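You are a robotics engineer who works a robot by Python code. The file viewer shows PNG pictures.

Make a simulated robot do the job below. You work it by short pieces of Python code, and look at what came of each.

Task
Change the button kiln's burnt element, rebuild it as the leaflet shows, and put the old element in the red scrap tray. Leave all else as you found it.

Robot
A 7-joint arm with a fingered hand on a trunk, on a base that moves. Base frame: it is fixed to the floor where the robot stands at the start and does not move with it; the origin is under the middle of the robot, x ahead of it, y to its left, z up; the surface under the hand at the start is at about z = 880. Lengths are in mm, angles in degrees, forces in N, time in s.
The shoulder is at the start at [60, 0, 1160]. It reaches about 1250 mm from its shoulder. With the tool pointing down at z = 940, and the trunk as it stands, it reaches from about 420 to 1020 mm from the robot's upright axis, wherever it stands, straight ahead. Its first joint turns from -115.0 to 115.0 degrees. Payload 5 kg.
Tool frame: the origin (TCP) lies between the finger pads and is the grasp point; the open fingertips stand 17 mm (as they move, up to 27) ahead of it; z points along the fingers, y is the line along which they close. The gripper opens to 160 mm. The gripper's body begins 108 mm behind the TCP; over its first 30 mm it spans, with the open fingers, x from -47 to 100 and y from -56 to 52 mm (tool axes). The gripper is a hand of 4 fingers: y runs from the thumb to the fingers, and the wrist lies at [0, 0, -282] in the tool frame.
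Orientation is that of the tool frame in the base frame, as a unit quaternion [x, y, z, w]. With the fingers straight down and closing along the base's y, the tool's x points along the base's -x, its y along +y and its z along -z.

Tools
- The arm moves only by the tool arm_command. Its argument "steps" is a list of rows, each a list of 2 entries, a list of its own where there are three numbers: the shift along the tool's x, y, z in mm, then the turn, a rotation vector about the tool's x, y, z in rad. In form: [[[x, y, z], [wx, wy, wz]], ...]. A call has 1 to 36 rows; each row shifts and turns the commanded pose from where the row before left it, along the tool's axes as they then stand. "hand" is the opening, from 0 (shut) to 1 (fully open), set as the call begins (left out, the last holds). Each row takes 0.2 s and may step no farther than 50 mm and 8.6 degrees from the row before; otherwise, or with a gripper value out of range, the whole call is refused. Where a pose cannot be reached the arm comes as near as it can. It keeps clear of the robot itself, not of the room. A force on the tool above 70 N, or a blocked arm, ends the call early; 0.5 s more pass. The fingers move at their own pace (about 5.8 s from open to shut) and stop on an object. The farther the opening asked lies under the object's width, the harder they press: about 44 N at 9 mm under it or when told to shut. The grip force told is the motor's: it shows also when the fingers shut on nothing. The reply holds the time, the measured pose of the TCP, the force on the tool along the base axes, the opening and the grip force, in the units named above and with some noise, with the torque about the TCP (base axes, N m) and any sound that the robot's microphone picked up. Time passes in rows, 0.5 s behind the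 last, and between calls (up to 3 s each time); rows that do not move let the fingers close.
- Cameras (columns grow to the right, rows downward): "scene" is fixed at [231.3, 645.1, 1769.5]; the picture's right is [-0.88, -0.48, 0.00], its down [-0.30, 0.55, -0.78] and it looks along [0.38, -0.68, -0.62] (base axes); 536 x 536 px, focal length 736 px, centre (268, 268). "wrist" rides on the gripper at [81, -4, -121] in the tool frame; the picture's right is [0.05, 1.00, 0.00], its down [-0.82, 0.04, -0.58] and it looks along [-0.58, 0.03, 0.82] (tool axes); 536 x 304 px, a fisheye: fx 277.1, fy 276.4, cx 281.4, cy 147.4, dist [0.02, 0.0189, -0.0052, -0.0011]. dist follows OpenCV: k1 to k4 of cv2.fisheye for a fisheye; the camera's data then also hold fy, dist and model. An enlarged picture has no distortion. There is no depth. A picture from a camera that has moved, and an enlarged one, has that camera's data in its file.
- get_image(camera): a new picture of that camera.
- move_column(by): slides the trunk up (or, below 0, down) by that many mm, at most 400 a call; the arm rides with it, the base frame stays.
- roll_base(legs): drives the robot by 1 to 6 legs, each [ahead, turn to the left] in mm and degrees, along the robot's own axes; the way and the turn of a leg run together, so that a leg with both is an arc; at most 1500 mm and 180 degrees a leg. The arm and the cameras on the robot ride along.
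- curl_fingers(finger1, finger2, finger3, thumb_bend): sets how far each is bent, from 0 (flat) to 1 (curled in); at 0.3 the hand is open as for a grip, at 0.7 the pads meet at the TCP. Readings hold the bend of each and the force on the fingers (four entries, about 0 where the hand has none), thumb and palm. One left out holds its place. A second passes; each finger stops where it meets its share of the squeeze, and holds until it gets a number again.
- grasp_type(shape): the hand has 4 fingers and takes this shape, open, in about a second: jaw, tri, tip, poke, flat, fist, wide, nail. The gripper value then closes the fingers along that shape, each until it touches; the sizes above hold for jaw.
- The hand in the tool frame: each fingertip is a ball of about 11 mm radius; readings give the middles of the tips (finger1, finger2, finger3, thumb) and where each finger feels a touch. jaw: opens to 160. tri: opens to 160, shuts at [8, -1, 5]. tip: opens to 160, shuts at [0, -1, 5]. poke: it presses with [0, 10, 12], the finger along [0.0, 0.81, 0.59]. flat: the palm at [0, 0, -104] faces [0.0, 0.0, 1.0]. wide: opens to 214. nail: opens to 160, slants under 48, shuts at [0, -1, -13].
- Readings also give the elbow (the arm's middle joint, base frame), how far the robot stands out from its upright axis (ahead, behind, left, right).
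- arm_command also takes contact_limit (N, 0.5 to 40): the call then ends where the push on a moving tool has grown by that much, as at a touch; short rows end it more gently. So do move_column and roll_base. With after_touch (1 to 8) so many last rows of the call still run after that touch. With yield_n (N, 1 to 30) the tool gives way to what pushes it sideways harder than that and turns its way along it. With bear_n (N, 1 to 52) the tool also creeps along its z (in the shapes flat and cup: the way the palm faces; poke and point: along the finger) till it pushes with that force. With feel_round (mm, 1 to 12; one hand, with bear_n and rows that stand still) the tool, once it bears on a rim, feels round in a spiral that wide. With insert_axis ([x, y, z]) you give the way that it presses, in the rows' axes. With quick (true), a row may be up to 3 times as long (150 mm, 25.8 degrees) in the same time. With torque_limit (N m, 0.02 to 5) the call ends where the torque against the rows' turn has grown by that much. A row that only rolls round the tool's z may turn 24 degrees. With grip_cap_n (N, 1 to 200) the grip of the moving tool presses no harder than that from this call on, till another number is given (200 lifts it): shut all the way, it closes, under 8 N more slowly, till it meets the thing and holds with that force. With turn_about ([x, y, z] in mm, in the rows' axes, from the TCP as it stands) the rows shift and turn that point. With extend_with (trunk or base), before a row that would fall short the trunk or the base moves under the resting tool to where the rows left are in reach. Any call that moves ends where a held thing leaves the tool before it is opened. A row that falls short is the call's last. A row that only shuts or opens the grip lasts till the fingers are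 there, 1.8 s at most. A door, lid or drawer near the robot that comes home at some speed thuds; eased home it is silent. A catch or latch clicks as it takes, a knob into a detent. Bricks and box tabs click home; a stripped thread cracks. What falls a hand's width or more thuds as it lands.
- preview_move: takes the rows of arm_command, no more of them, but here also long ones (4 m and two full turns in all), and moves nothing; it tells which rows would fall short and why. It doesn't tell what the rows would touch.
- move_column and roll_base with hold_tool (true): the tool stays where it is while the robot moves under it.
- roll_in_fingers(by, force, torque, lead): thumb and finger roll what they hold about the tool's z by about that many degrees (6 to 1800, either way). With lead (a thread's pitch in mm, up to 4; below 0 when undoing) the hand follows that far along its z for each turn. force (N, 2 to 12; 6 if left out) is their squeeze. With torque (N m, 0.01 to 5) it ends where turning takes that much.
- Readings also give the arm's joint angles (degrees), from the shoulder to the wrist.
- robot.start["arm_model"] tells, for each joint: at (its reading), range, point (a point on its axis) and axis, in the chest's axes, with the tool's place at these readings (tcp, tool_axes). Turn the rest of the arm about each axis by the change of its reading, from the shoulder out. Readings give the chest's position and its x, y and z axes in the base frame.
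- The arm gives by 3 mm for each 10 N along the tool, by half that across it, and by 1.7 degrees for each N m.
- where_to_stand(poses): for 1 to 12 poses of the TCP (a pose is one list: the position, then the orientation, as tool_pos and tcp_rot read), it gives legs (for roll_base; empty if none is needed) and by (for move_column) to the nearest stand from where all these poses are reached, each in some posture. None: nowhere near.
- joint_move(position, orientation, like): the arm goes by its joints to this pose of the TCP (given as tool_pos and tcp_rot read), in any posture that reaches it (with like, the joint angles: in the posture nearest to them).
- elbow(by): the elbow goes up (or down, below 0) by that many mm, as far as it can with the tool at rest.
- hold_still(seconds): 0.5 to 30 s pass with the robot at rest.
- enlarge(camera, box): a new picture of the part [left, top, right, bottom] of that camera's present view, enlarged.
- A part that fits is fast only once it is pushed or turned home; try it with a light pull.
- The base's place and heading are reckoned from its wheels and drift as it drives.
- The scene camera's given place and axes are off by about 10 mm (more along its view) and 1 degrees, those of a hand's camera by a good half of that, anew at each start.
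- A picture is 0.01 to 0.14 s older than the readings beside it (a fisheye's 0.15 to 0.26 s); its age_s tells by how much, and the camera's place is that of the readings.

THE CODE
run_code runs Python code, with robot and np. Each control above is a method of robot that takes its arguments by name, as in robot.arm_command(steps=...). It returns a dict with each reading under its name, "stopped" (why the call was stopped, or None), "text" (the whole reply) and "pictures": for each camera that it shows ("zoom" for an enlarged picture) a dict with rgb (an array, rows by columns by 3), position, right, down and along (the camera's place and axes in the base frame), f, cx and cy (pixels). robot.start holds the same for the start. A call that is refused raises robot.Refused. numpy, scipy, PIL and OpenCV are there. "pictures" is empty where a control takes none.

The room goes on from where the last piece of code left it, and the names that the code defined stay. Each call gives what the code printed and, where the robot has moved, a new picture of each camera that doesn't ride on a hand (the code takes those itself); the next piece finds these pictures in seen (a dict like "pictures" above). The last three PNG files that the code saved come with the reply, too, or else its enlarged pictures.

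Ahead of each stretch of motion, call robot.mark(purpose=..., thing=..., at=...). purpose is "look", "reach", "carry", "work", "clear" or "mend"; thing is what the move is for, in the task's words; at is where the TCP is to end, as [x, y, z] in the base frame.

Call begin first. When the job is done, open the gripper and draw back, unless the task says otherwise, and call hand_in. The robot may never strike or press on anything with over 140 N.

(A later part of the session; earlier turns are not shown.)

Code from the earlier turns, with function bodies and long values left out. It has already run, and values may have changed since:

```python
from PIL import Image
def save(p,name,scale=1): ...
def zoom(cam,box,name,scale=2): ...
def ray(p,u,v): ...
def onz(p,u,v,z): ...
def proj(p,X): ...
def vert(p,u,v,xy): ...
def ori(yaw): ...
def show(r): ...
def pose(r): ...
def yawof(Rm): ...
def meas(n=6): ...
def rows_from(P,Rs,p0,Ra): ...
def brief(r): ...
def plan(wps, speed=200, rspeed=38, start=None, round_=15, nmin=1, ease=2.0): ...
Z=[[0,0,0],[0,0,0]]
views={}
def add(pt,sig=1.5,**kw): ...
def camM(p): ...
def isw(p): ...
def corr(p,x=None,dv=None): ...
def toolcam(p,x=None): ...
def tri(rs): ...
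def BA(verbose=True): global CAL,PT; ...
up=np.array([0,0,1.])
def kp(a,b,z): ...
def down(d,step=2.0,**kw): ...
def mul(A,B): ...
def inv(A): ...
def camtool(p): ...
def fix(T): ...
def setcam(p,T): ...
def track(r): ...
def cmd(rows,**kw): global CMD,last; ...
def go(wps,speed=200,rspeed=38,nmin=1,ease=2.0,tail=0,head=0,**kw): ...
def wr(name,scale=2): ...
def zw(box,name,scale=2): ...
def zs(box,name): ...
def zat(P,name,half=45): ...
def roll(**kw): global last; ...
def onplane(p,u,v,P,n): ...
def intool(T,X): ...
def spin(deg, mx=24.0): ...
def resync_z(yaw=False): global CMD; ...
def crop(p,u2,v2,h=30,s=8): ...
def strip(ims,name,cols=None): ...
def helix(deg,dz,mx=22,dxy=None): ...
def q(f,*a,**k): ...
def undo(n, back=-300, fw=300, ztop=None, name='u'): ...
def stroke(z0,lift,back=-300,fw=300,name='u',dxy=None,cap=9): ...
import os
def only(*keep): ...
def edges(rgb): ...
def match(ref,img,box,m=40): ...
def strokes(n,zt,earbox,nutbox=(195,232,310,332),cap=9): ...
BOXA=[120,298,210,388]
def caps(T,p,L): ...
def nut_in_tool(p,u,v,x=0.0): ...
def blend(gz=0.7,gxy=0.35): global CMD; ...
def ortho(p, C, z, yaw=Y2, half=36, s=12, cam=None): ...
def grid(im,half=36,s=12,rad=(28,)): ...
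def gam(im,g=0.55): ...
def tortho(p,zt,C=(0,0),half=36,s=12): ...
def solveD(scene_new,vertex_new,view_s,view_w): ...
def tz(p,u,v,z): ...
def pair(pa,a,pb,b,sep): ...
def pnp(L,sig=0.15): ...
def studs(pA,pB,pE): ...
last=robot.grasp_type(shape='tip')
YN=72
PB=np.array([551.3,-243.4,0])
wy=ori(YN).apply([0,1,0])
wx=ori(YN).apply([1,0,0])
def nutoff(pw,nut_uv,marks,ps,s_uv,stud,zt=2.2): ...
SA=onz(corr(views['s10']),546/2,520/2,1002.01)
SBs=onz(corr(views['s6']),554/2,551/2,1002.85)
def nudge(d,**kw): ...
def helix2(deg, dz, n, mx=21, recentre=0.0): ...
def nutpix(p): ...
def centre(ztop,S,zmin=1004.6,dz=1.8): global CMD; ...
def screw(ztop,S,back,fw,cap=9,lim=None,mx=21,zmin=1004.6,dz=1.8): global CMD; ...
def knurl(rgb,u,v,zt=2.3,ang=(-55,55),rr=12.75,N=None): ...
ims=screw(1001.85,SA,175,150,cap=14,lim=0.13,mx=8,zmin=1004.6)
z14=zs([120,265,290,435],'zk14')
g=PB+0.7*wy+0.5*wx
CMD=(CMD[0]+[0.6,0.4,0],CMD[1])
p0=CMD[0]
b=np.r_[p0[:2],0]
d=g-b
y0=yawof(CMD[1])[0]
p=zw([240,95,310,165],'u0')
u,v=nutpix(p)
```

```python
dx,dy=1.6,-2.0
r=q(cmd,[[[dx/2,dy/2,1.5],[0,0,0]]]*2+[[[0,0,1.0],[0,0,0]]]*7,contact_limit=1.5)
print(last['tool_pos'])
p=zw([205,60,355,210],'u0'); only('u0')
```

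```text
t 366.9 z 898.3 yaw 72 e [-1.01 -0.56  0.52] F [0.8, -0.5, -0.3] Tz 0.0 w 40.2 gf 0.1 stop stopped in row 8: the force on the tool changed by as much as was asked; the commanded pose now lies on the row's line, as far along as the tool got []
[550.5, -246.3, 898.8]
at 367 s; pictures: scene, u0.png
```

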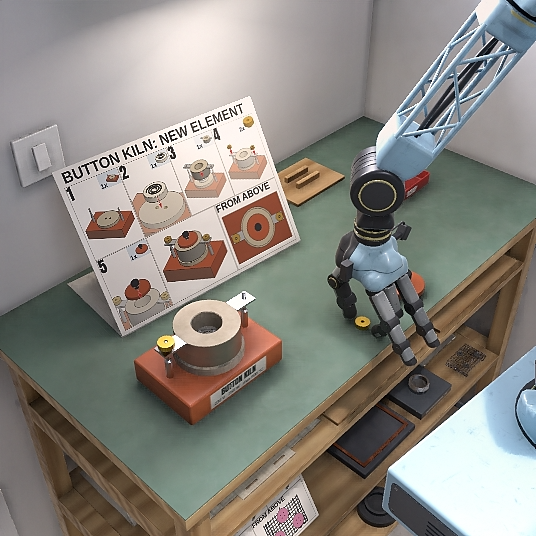

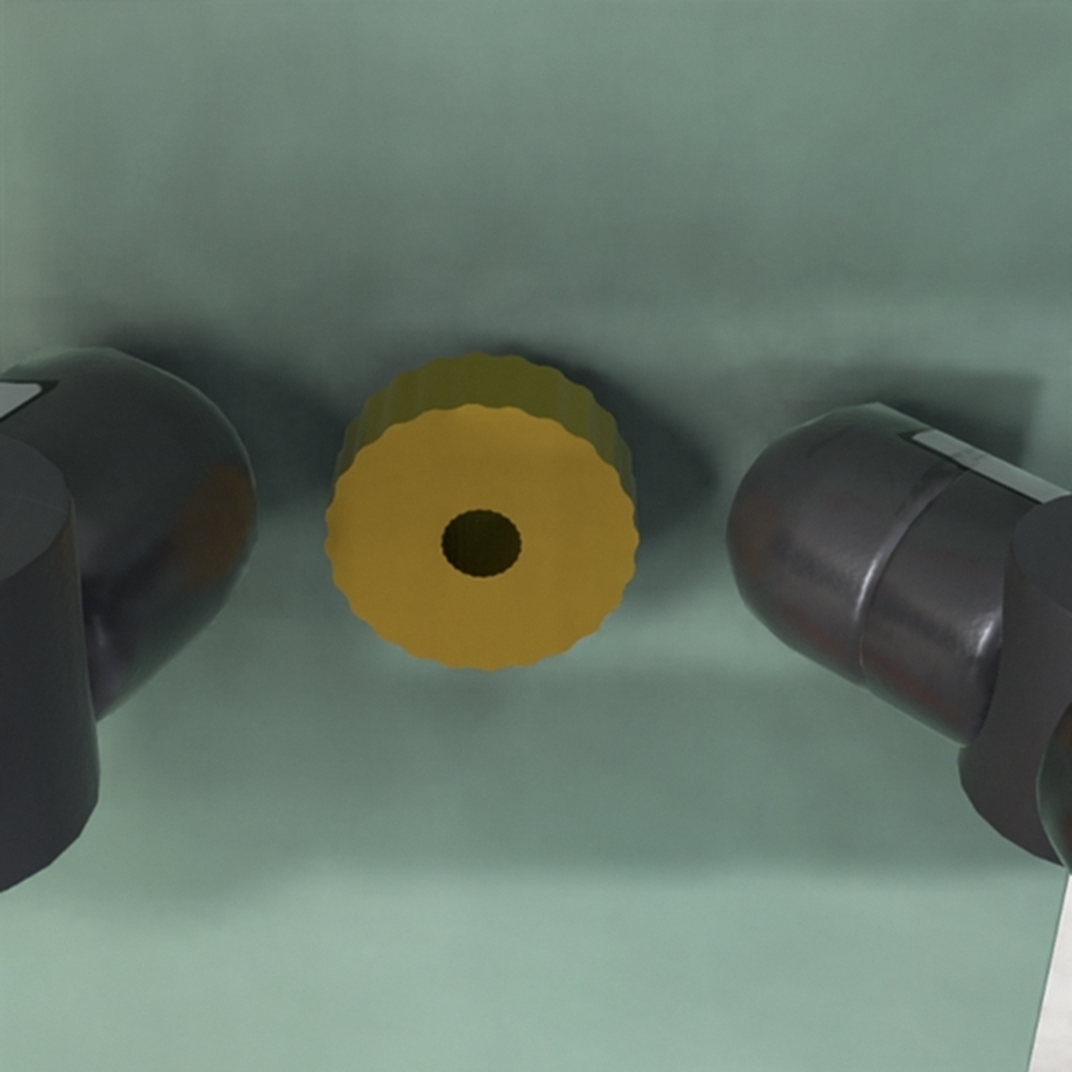

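```python
print(tz(views['u0'],481,543,2.5))
r=q(cmd,[Z]*3,hand=0.1,grip_cap_n=9); print(r.get('touch'))
p=zw([205,60,355,210],'u1'); only('u1')
```

```text
[-2.34 -1.47  2.5 ]
t 368.5 z 898.3 yaw 72 e [-1.01 -0.46  0.42] F [-0.08, 0.12, 0.21] Tz -0.01 w 25.7 gf 8.9 stop None []
[None, [-1.2, 13.0, 5.3], None, [-1.3, -12.8, 4.0]]
at 369 s; pictures: scene, u1.png
```

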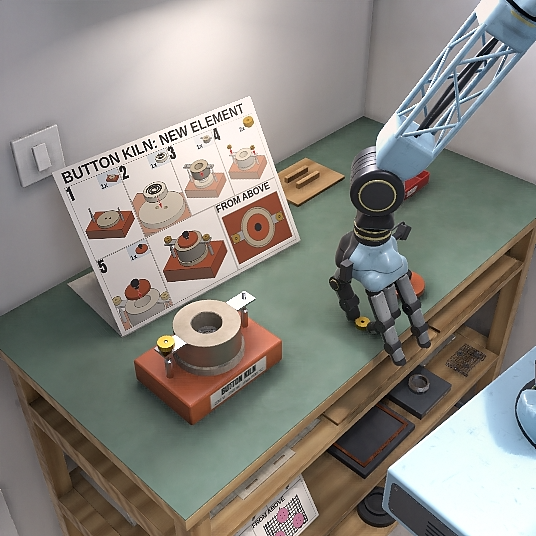

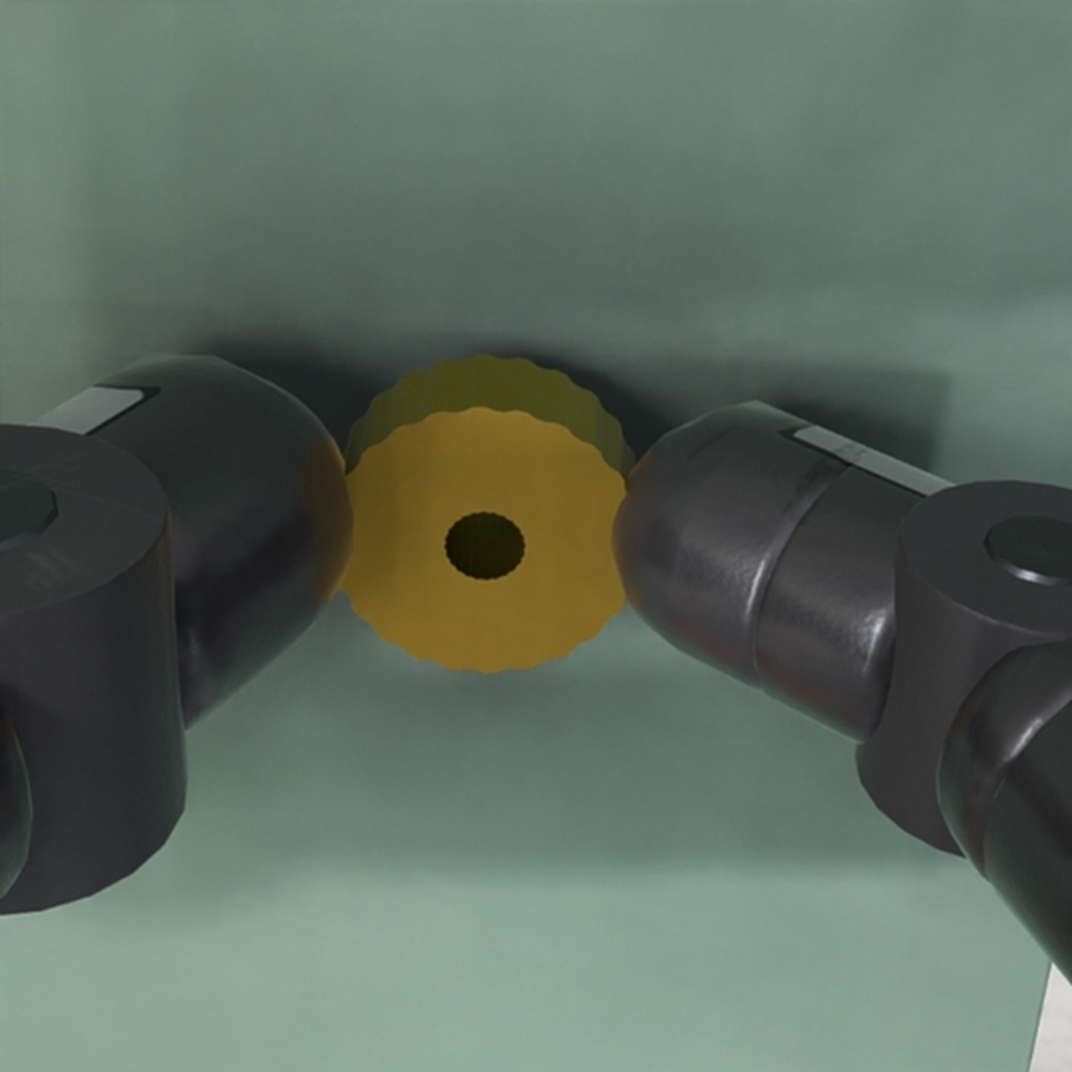

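```python
nt=tz(views['u1'],485,545,2.2); print(nt, SBs)
YB=80
tgt=np.r_[SBs[:2],1020.5]-ori(YB).apply([nt[0],nt[1],0])
robot.mark(purpose='carry',thing='brass nut (right)',at=[float(x) for x in tgt-[0,0,11.5]])
p0=CMD[0].copy()
wps=[(p0+[0,0,40],72,120),(p0+[15,12,125],74),((p0+tgt)/2*[1,1,0]+[0,0,1058],77),(tgt+[-5,-4,32],80),(tgt,80,90)]
rows=plan(wps,200,38,CMD); print(len(rows)); print(robot.preview_move(steps=rows)['text'])
r=q(cmd,rows+[Z]); print(r.get('touch'))
pw=zw([205,30,355,180],'u2'); ps=zat(np.r_[SBs[:2],1005],'zb'); only('u2','zb')
```

```text
[-2.32 -1.14  2.2 ] [ 709.49 -108.99    0.  ]
13
every row is in reach
fingertips at the last pose, as now bent (base frame): [[600.0, -122.0, 1020.0], [688.0, -108.0, 1015.0], [610.0, -63.0, 1019.0], [731.0, -116.0, 1017.0]]
t 371.6 z 1020.5 yaw 80 e [-0.76 -0.42  0.8 ] F [-0.4, 0.1, -1.5] Tz -0.01 w 24.1 gf 9.1 stop None []
[None, [-1.1, 12.4, 5.7], None, [-0.8, -13.3, 3.3]]
at 372 s; pictures: scene, u2.png, zb.png
```

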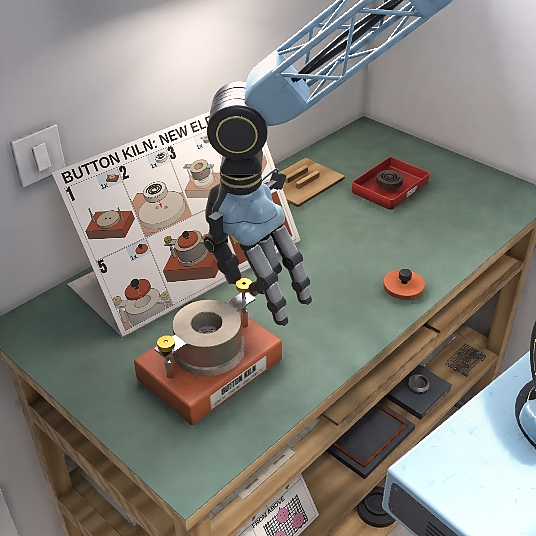

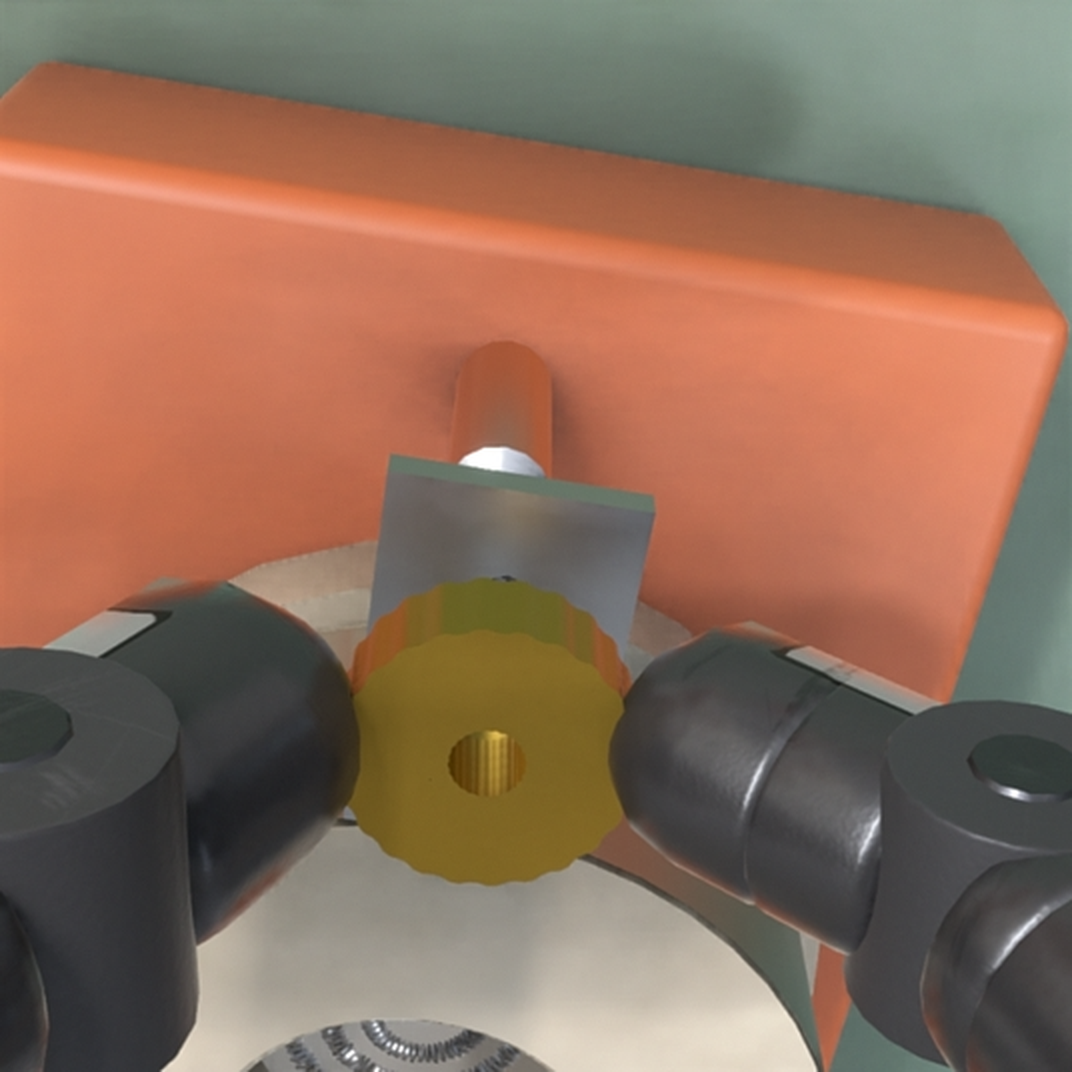

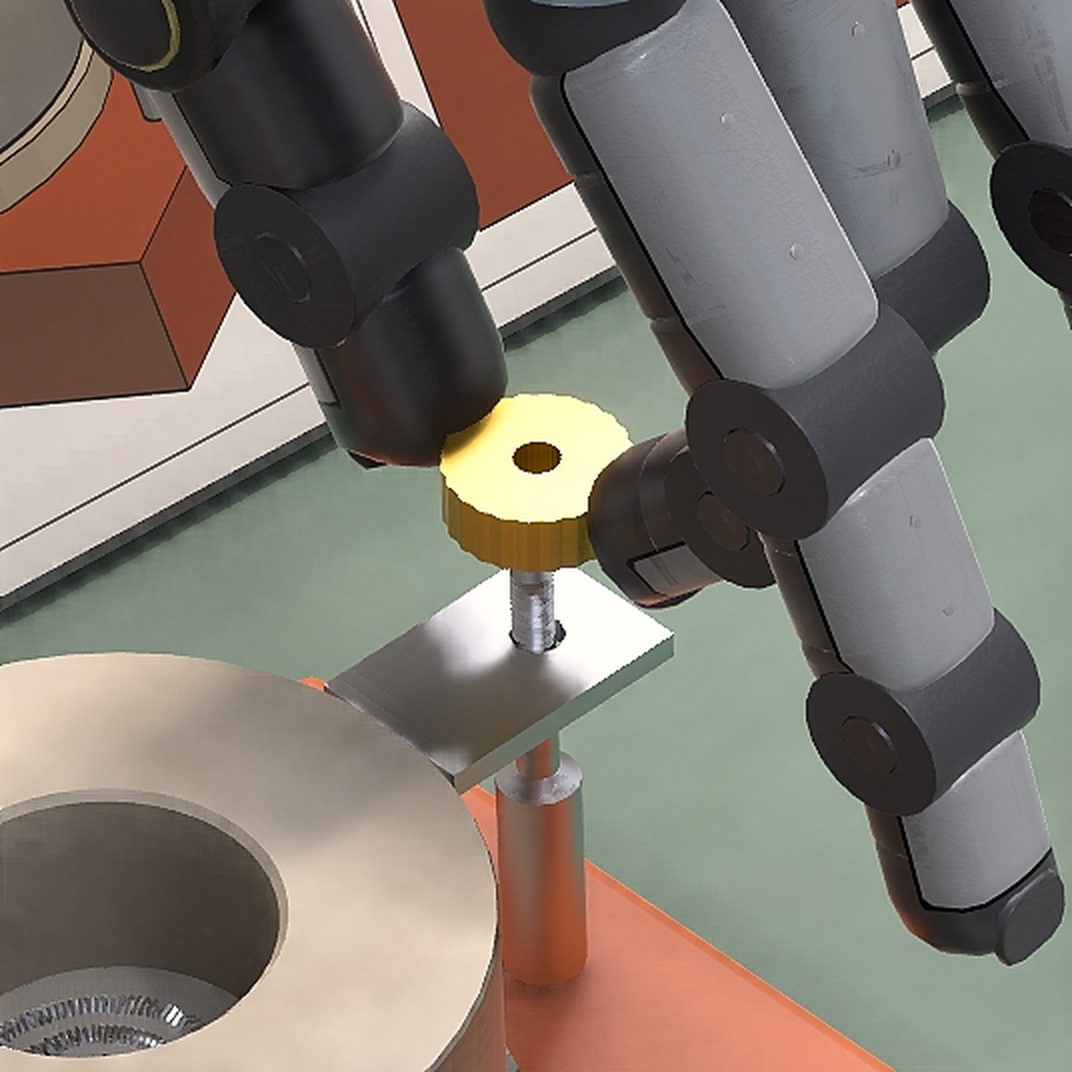

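```python
cs=corr(views['zb'])
Pn=onz(cs,673/2,633/2,988.1); In=onz(cs,453/2,777/2,988.1); If=onz(cs,325/2,686/2,988.1); Pf=Pn+If-In
print(Pn,In,If,Pf,np.linalg.norm(If-In),np.linalg.norm(Pn-In))
st=onz(cs,534.5/2,637/2,988.1); print('stud at ear',st, 'SBs', SBs, 2*proj(cs,np.r_[SBs[:2],988.1]),2*proj(cs,np.r_[SBs[:2],1001.1]))
N,dh,n=nutoff(views['u2'],(486,763),[(Pn,(655,514)),(Pf,(388,473))],views['zb'],(537,457),np.r_[SBs[:2],1001.1])
im=Image.fromarray(views['zb']['rgb']).crop((200,180,350,420)).resize((900,1440),Image.LANCZOS)
from PIL import ImageDraw
d=ImageDraw.Draw(im)
for z in (965,988.1,1001.1,1010,1019):
    u,v=proj(cs,np.r_[SBs[:2],z])[0]; u=(u-200)*6; v=(v-180)*6; d.line([u-10,v,u+10,v],fill='red'); d.line([u,v-10,u,v+10],fill='red')
im.save('c.png'); only()
```

```text
[ 693.06 -118.18  988.1 ] [704.21 -79.09 988.1 ] [728.7  -86.56 988.1 ] [ 717.54 -125.65  988.1 ] 25.59581768451328 40.6507394788746
stud at ear [ 709.08 -108.57  988.1 ] SBs [ 709.49 -108.99    0.  ] [[533.87 634.04]] [[530.96 560.72]]
hand d [-0.34 -1.9  -0.56] nut in tool [-2.13 -1.24  2.14] nut [ 709.22 -111.1  1017.8 ] off [-0.27 -2.11 16.7 ] cost 1.3944016006805928
at 372 s; pictures: c.png
```

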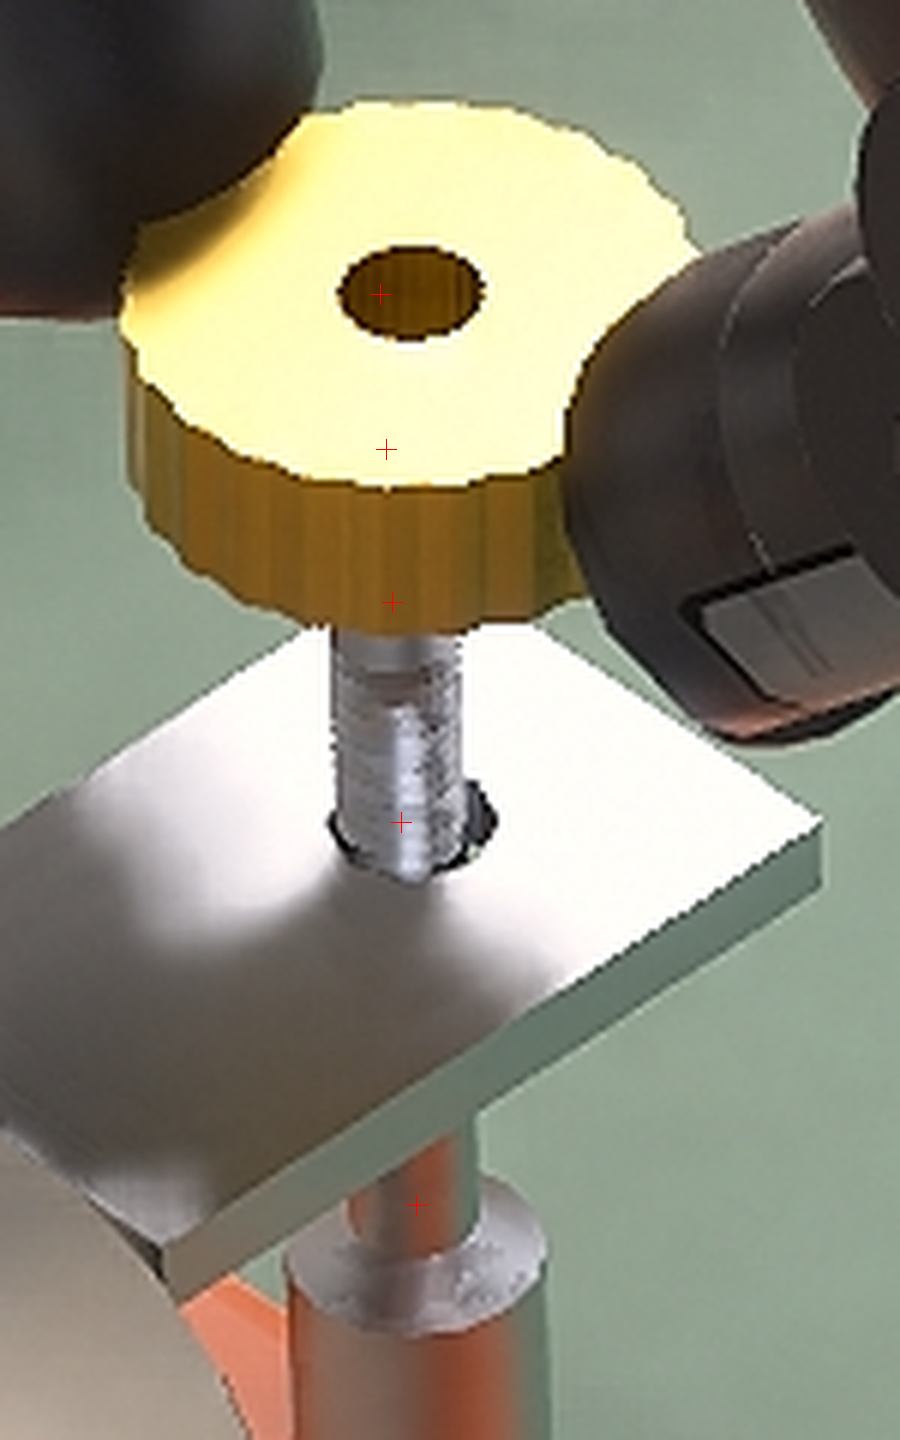

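```python
r=nudge([0.35,2.2,-4.0])
pw=zw([205,30,355,180],'u2'); ps=zat(np.r_[SBs[:2],1005],'zb'); os.remove('c.png'); only('u2','zb')
```

```text
t 372.1 z 1016.5 yaw 80 e [-0.21 -1.42  0.5 ] F [0.2, 0.2, -1.0] Tz -0.02 w 24.1 gf 9.1 stop None []
at 372 s; pictures: scene, u2.png, zb.png
```

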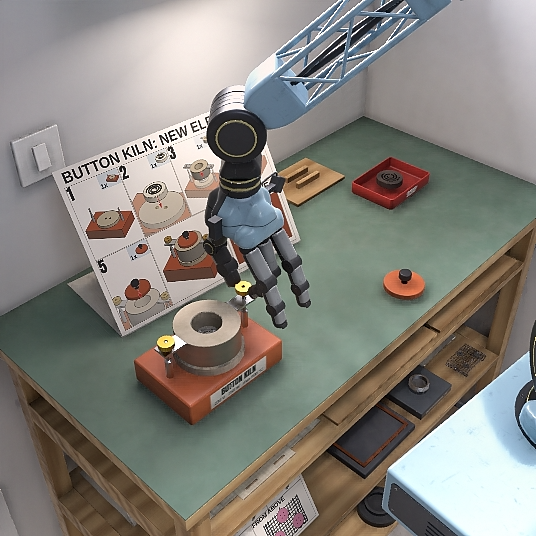

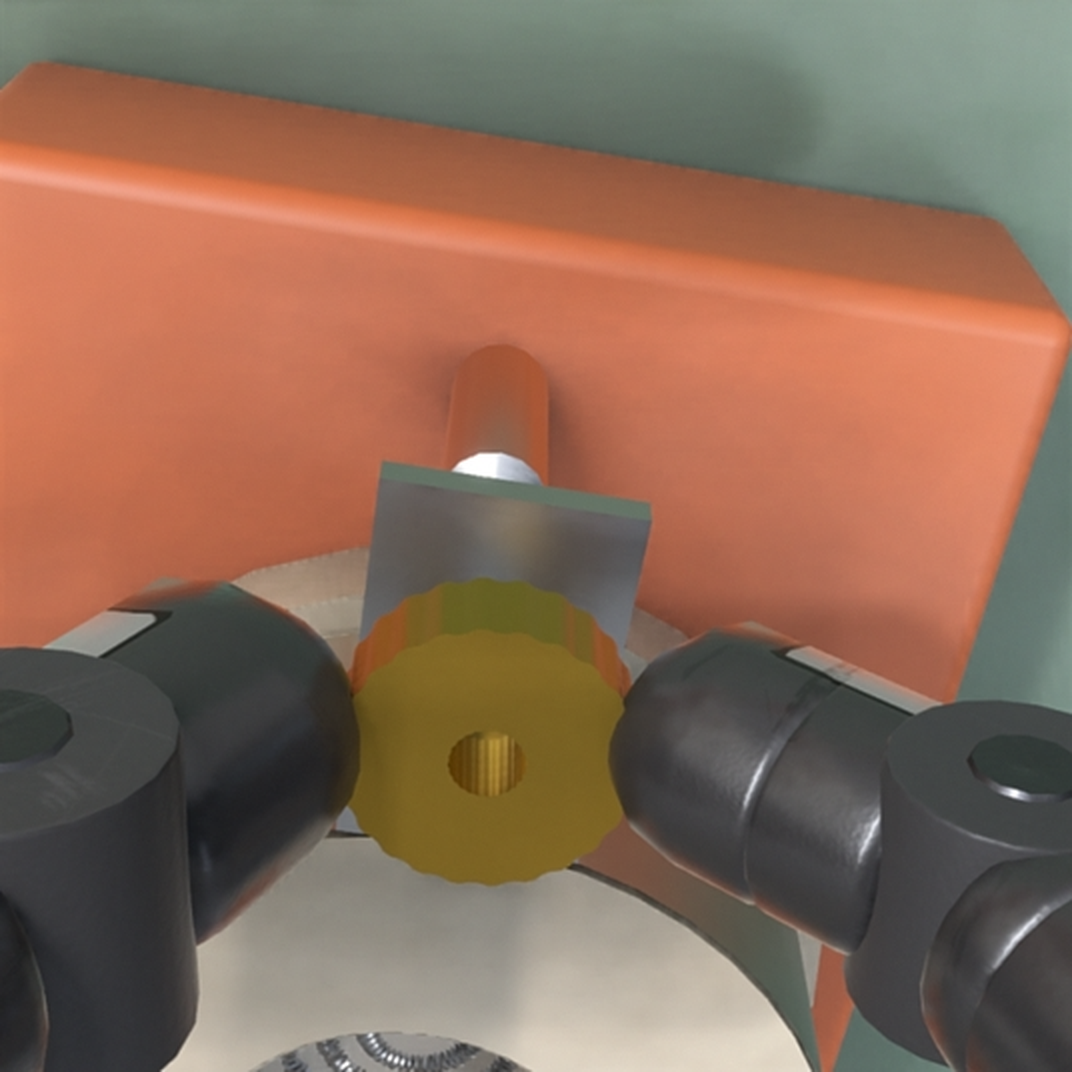

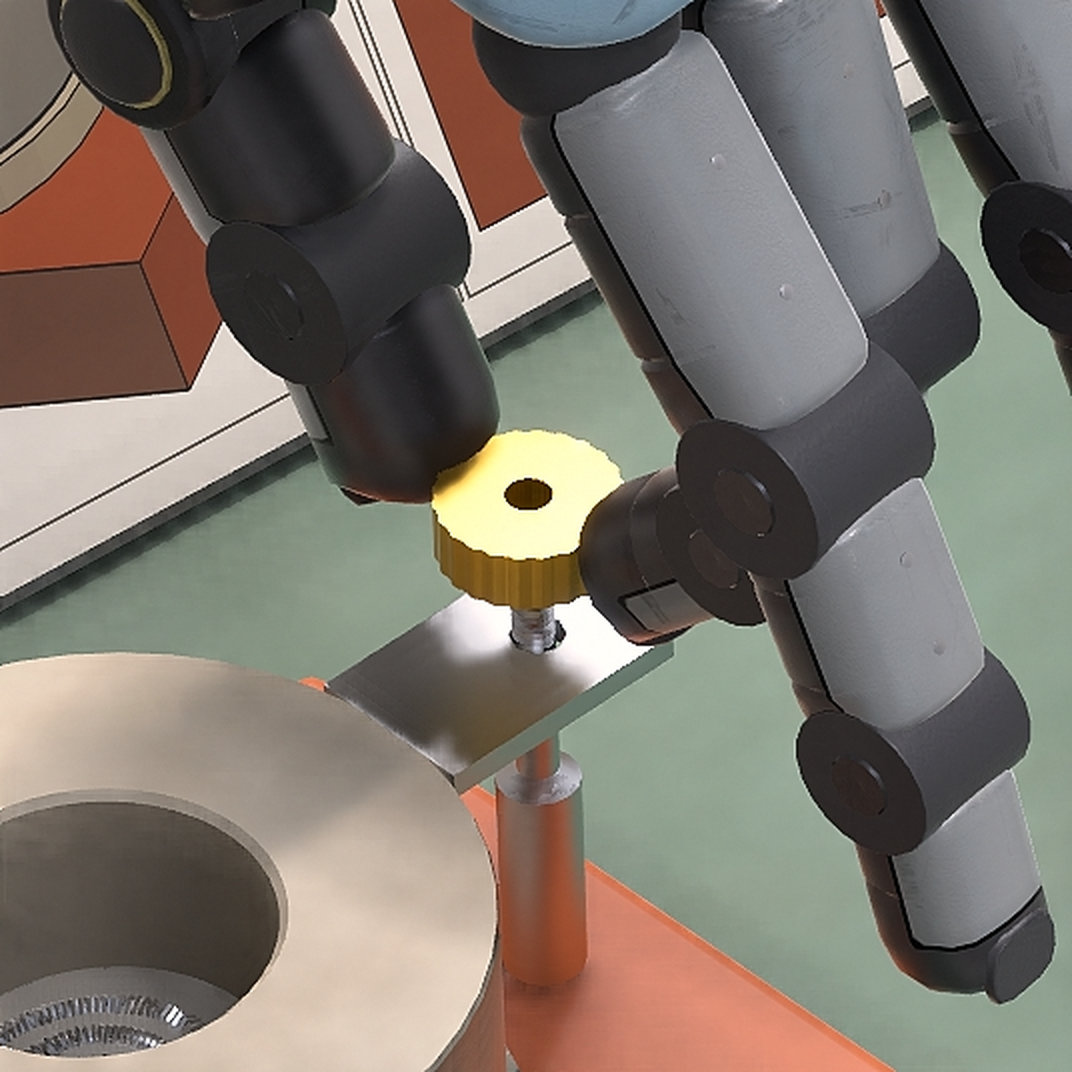

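```python
N,dh,n=nutoff(views['u2'],(486,763),[(Pn,(651,521)),(Pf,(379,478))],views['zb'],(528,494),np.r_[SBs[:2],1001.1])
if np.linalg.norm((N-SBs)[:2])<0.8:
    r=q(down,10,1.0,contact_limit=2.5); print(r['tool_pos'],r.get('touch'))
    pw=zw([205,30,355,180],'u2'); ps=zat(np.r_[SBs[:2],1005],'zb'); only('u2','zb')
```

```text
hand d [-0.61 -2.33 -1.26] nut in tool [-2.36 -1.24  2.49] nut [ 709.34 -109.1  1012.74] off [-0.15 -0.11 11.64] cost 4.088443877256406
t 374.3 z 1009.5 yaw 80 e [-0.51 -1.82  1.01] F [1.8, -2.9, -0.4] Tz 0.02 w 23.2 gf 8.9 stop stopped in row 9: the force on the tool changed by as much as was asked; the commanded pose now lies on the row's line, as far along as the tool got []
[707.8, -110.7, 1010.5] [None, [-1.0, 11.2, 4.9], None, [0.0, -14.2, 4.6]]
at 374 s; pictures: scene, u2.png, zb.png
```

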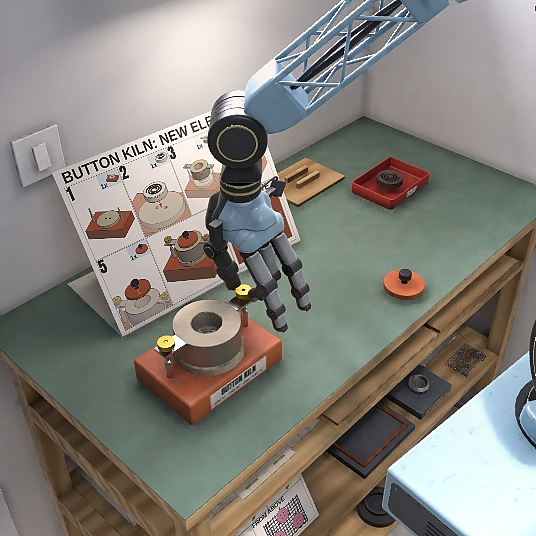

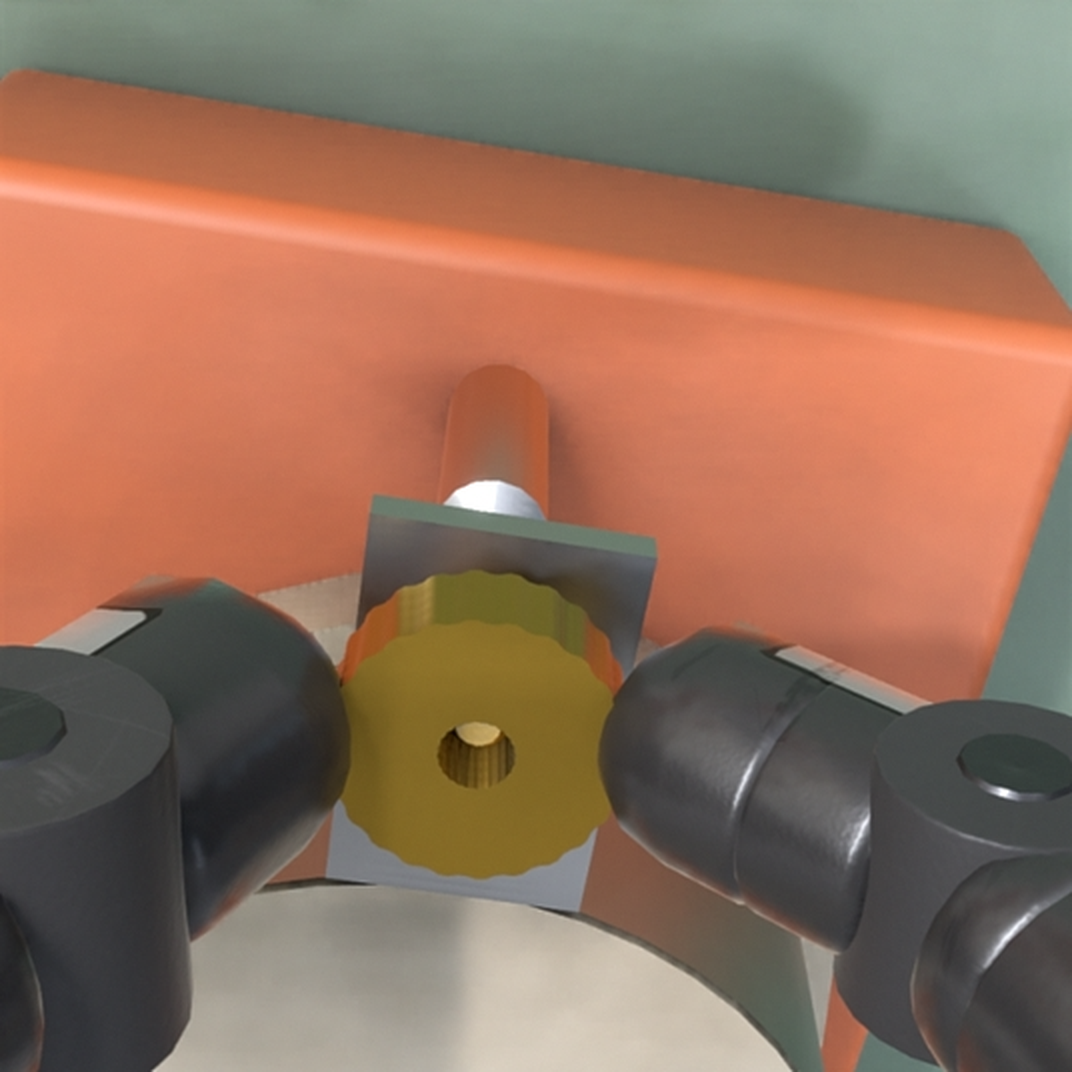

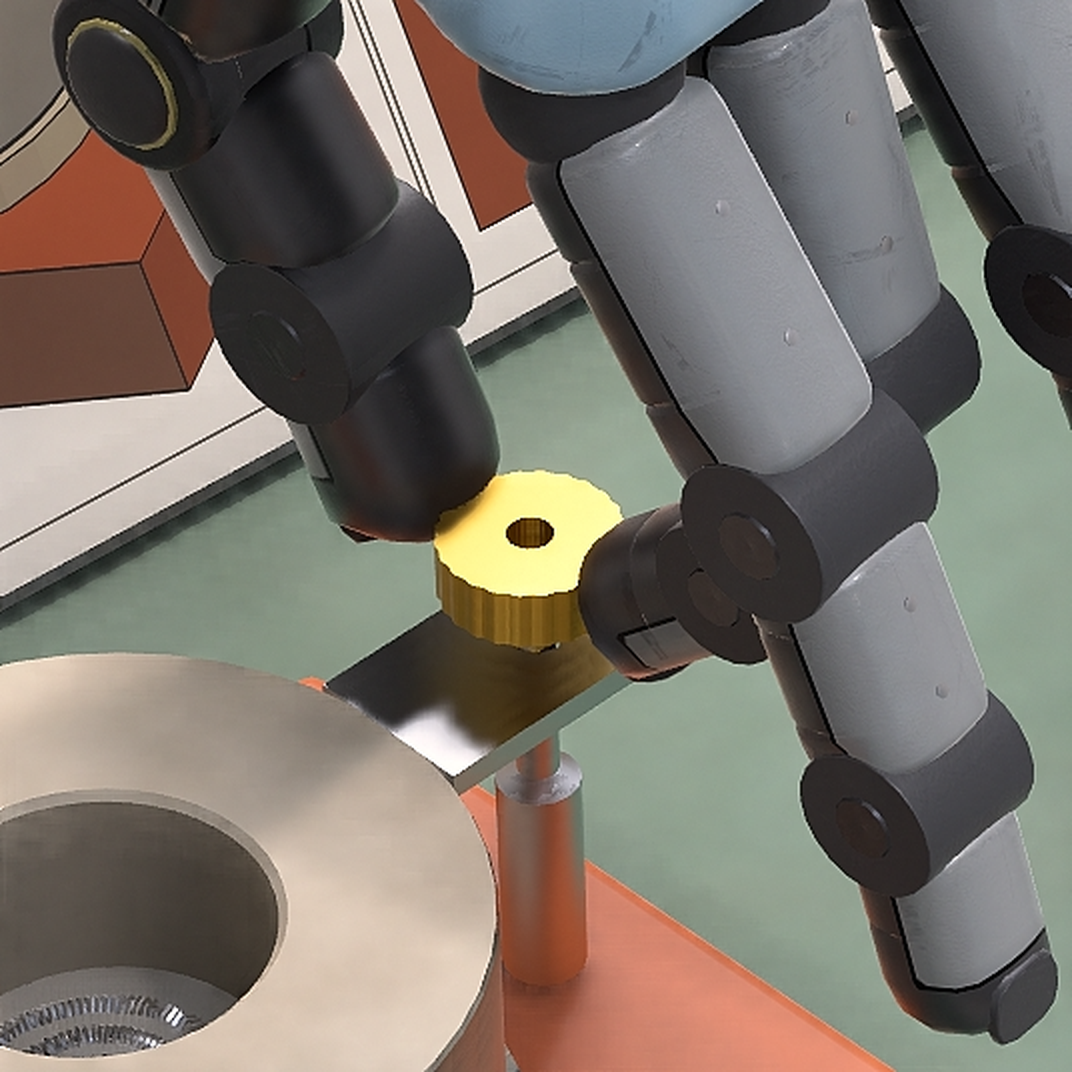

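```python
N,dh,n=nutoff(views['u2'],(476,754),[(Pn,(657,558)),(Pf,(370,513))],views['zb'],(530,533),np.r_[SBs[:2],1001.1],zt=3.0)
pa=zw([240,95,310,165],'u0')
robot.mark(purpose='work',thing='brass nut (right)',at=[float(SBs[0]),float(SBs[1]),1005.0])
r=q(cmd,[[[0,0,0.7],[0,0,0]]]+helix2(-315,-1.0,[n[0]*0.7,n[1]*0.7],20)+[Z,Z],quick=True,torque_limit=0.15); print(r['tool_pos'],r.get('touch'))
pb=zw([240,95,310,165],'u1'); ps=zs([120,265,290,435],'zk15')
W=Image.new('RGB',(1072,536)); W.paste(Image.fromarray(pa['rgb']),(0,0)); W.paste(Image.fromarray(pb['rgb']),(536,0)); W.save('s.png'); only('zk15')
```

```text
hand d [-0.79 -2.61 -1.41] nut in tool [-1.87 -2.13  3.06] nut [ 709.95 -110.02 1005.02] off [ 0.46 -1.03  3.92] cost 2.3404209039552692
t 378.4 z 1007.8 yaw 125 e [-0.04 -1.82 -0.39] F [2.58, -3.01, -0.05] Tz -0.01 w 24.2 gf 9.0 stop None []
[709.5, -111.6, 1007.4] [None, [-1.9, 12.2, 5.3], None, [-2.1, -13.8, 5.3]]
at 378 s; pictures: scene, zk15.png, s.png
```

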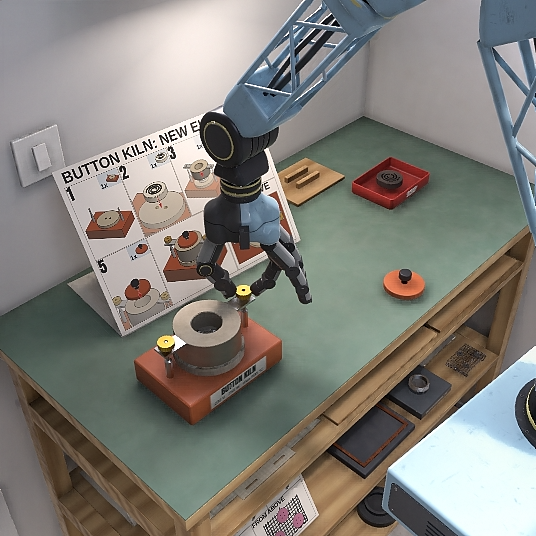

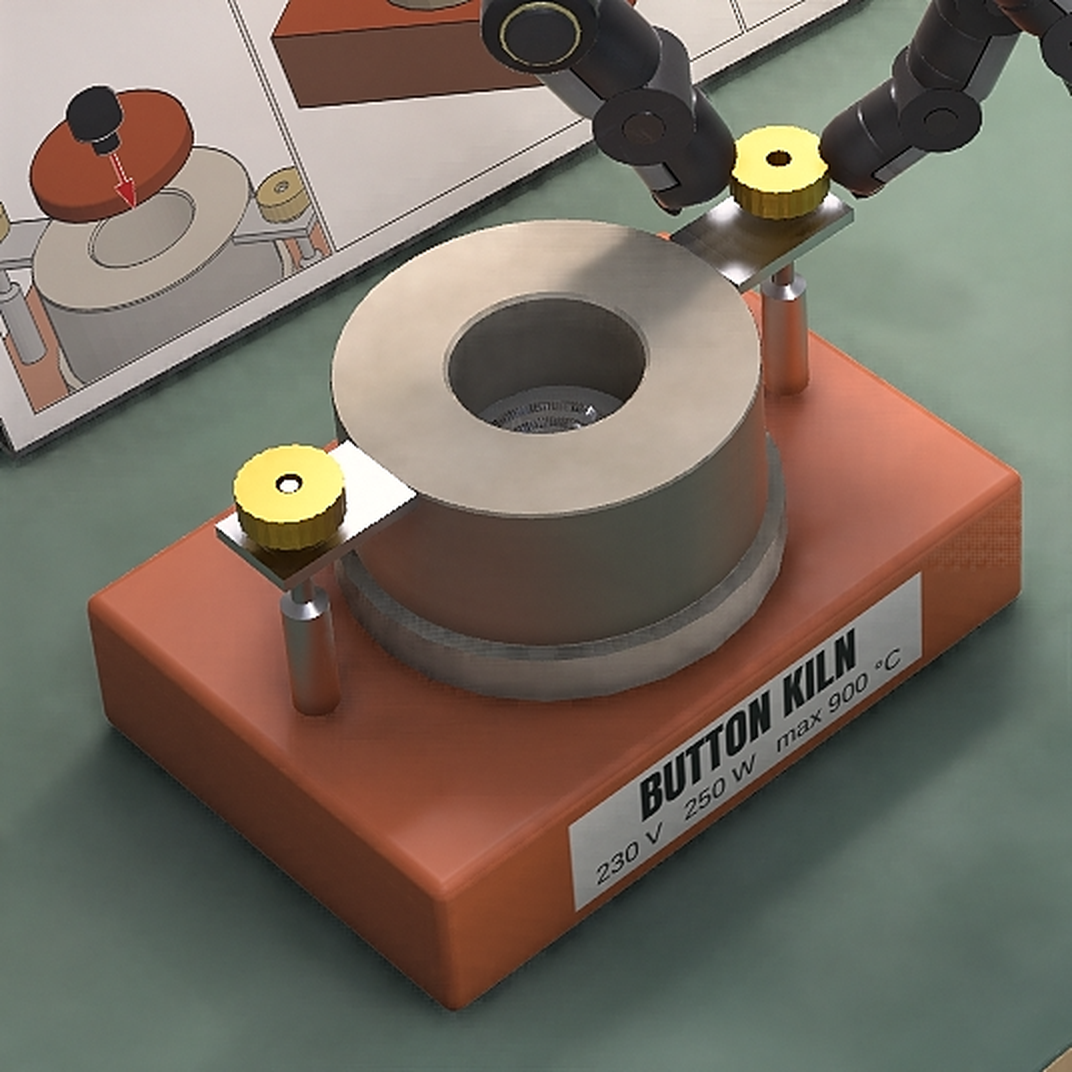

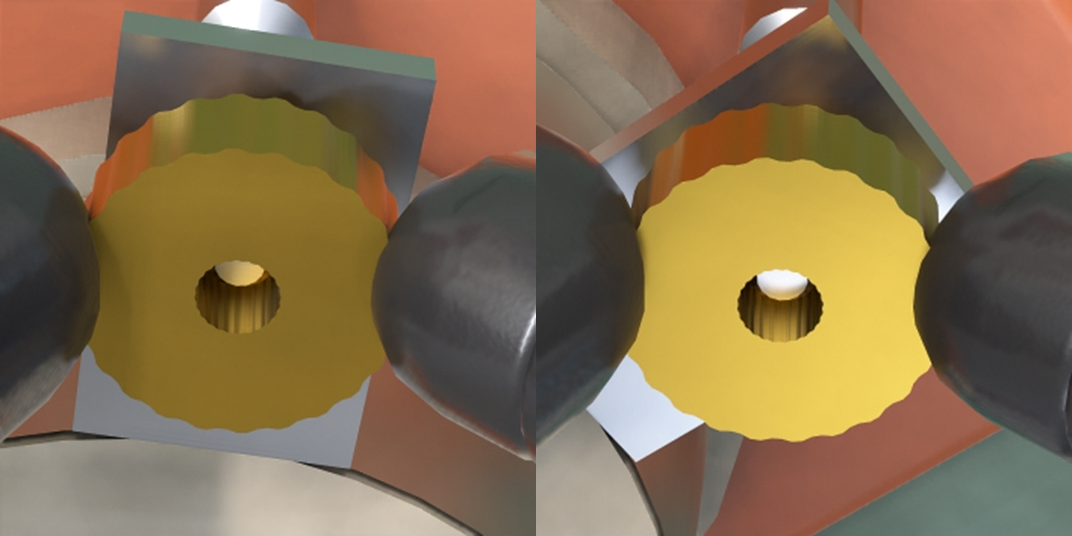

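```python
CMD=(CMD[0]+[-0.3,-1.4,0],CMD[1])
ims=screw(1005.0,SBs,312,316)
W=Image.new('RGB',(1072,536)); W.paste(ims[0],(0,0)); W.paste(ims[1],(536,0)); W.save('s.png'); only()
print(last['text'].split('\n')[-8:])
```

```text
t 383.2 z 1006.8 yaw 77 e [-0.29  0.09 -0.7 ] F [-0.7, -0.2, 0.6] Tz 0.01 w 32.6 gf 0.1 stop None []
   pix 260 292 nut [ 0.   -0.47  0.78] e [-0.97  0.4  -1.65] corr [ 0.22 -0.09  1.09]
t 387.9 z 1005.9 yaw 121 e [-0.29  0.39 -0.02] F [-0.68, -1.34, 0.34] Tz -0.03 w 22.2 gf 9.0 stop None []
     [None, [-0.2, 12.0, 5.8], None, [1.1, -11.9, 3.3]]
['joint angles: [-22.7, 19.4, -11.4, 121.8, 6.1, 39.4, 137.0]', 'elbow: [393.1, -43.6, 1617.6]', "joints allow a turn about the tool's z of: [90.0, -360.0]", 'trunk travel left (down, up): [-514.0, 476.0]', 'robot x, y, heading: [129.0, -21.1, -20.0]', 'stands out: [667.0, 310.0, 350.0, 350.0]', 'chest position: [129.4, -22.2, 1159.6]', 'chest axes: [[0.9404, -0.34, 0.0], [0.34, 0.9404, 0.0001], [-0.0001, -0.0001, 1.0]]']
at 388 s; pictures: scene, s.png
```

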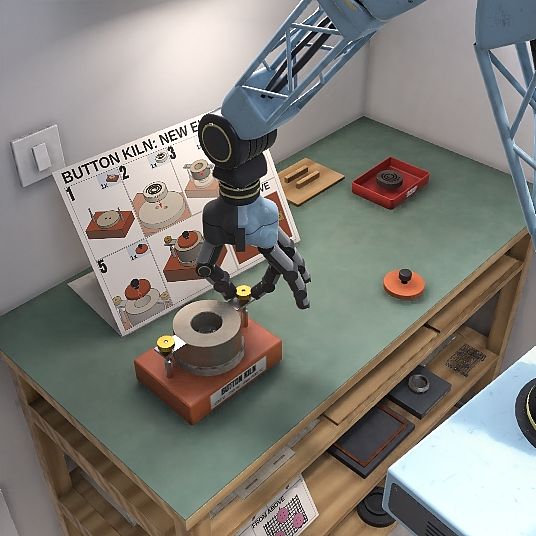

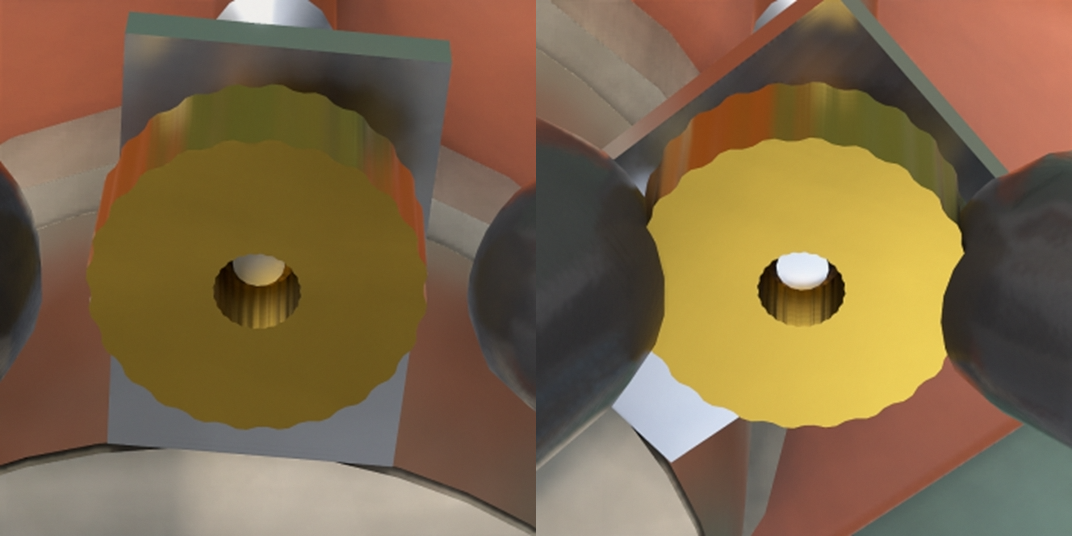

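```python
ims=screw(1004.1,SBs,318,318,dz=1.1)
W=Image.new('RGB',(1072,536)); W.paste(ims[0],(0,0)); W.paste(ims[1],(536,0)); W.save('s.png'); only()
```

```text
t 392.8 z 1005.2 yaw 79 e [-0.69  1.39 -0.9 ] F [0.0, 0.1, 0.3] Tz 0.0 w 34.1 gf 0.1 stop None []
   pix 253 294 nut [ 0.   -0.98  0.58] e [-1.27  1.68 -1.15] corr [ 0.42 -0.44  0.66]
t 398.1 z 1005.2 yaw 121 e [ 0.21 -0.11 -0.7 ] F [-1.25, -3.5, 0.28] Tz 0.02 w 22.3 gf 9.0 stop None []
     [None, [0.2, 12.8, 6.3], None, [-0.7, -13.7, 5.1]]
at 398 s; pictures: scene, s.png
```

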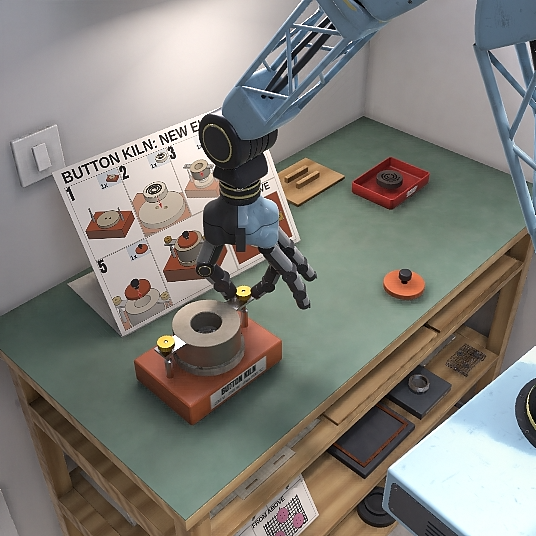

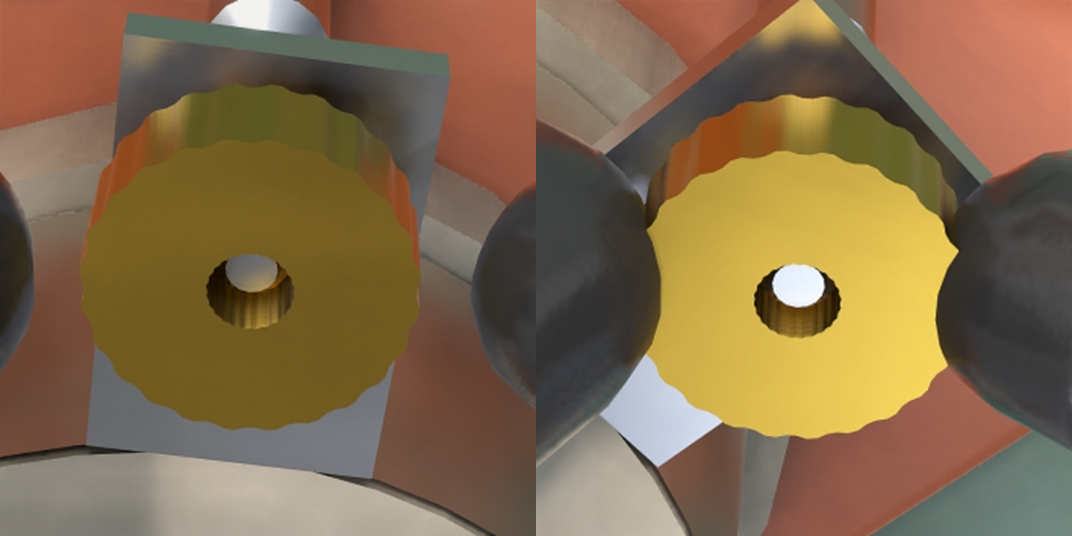

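```python
ims=screw(1003.25,SBs,318,318,dz=1.3,lim=0.15)
W=Image.new('RGB',(1072,536)); W.paste(ims[0],(0,0)); W.paste(ims[1],(536,0)); W.save('s.png'); ps=zs([120,265,290,435],'zk16'); only('zk16')
```

```text
t 403.0 z 1004.6 yaw 79 e [0.01 0.09 0.5 ] F [0.5, 1.3, -0.5] Tz -0.01 w 33.8 gf 0.0 stop None []
   pix 260 292 nut [ 0.   -0.41  0.79] e [-0.82 -0.47  0.2 ] corr [0.23 0.11 0.21]
t 409.0 z 1004.6 yaw 121 e [-0.29  3.89  0.8 ] F [-3.85, 6.49, -0.18] Tz -0.02 w 19.2 gf 8.9 stop None []
     [None, [1.8, 11.5, 7.4], None, [3.2, -11.9, 4.9]]
at 409 s; pictures: scene, s.png, zk16.png
```

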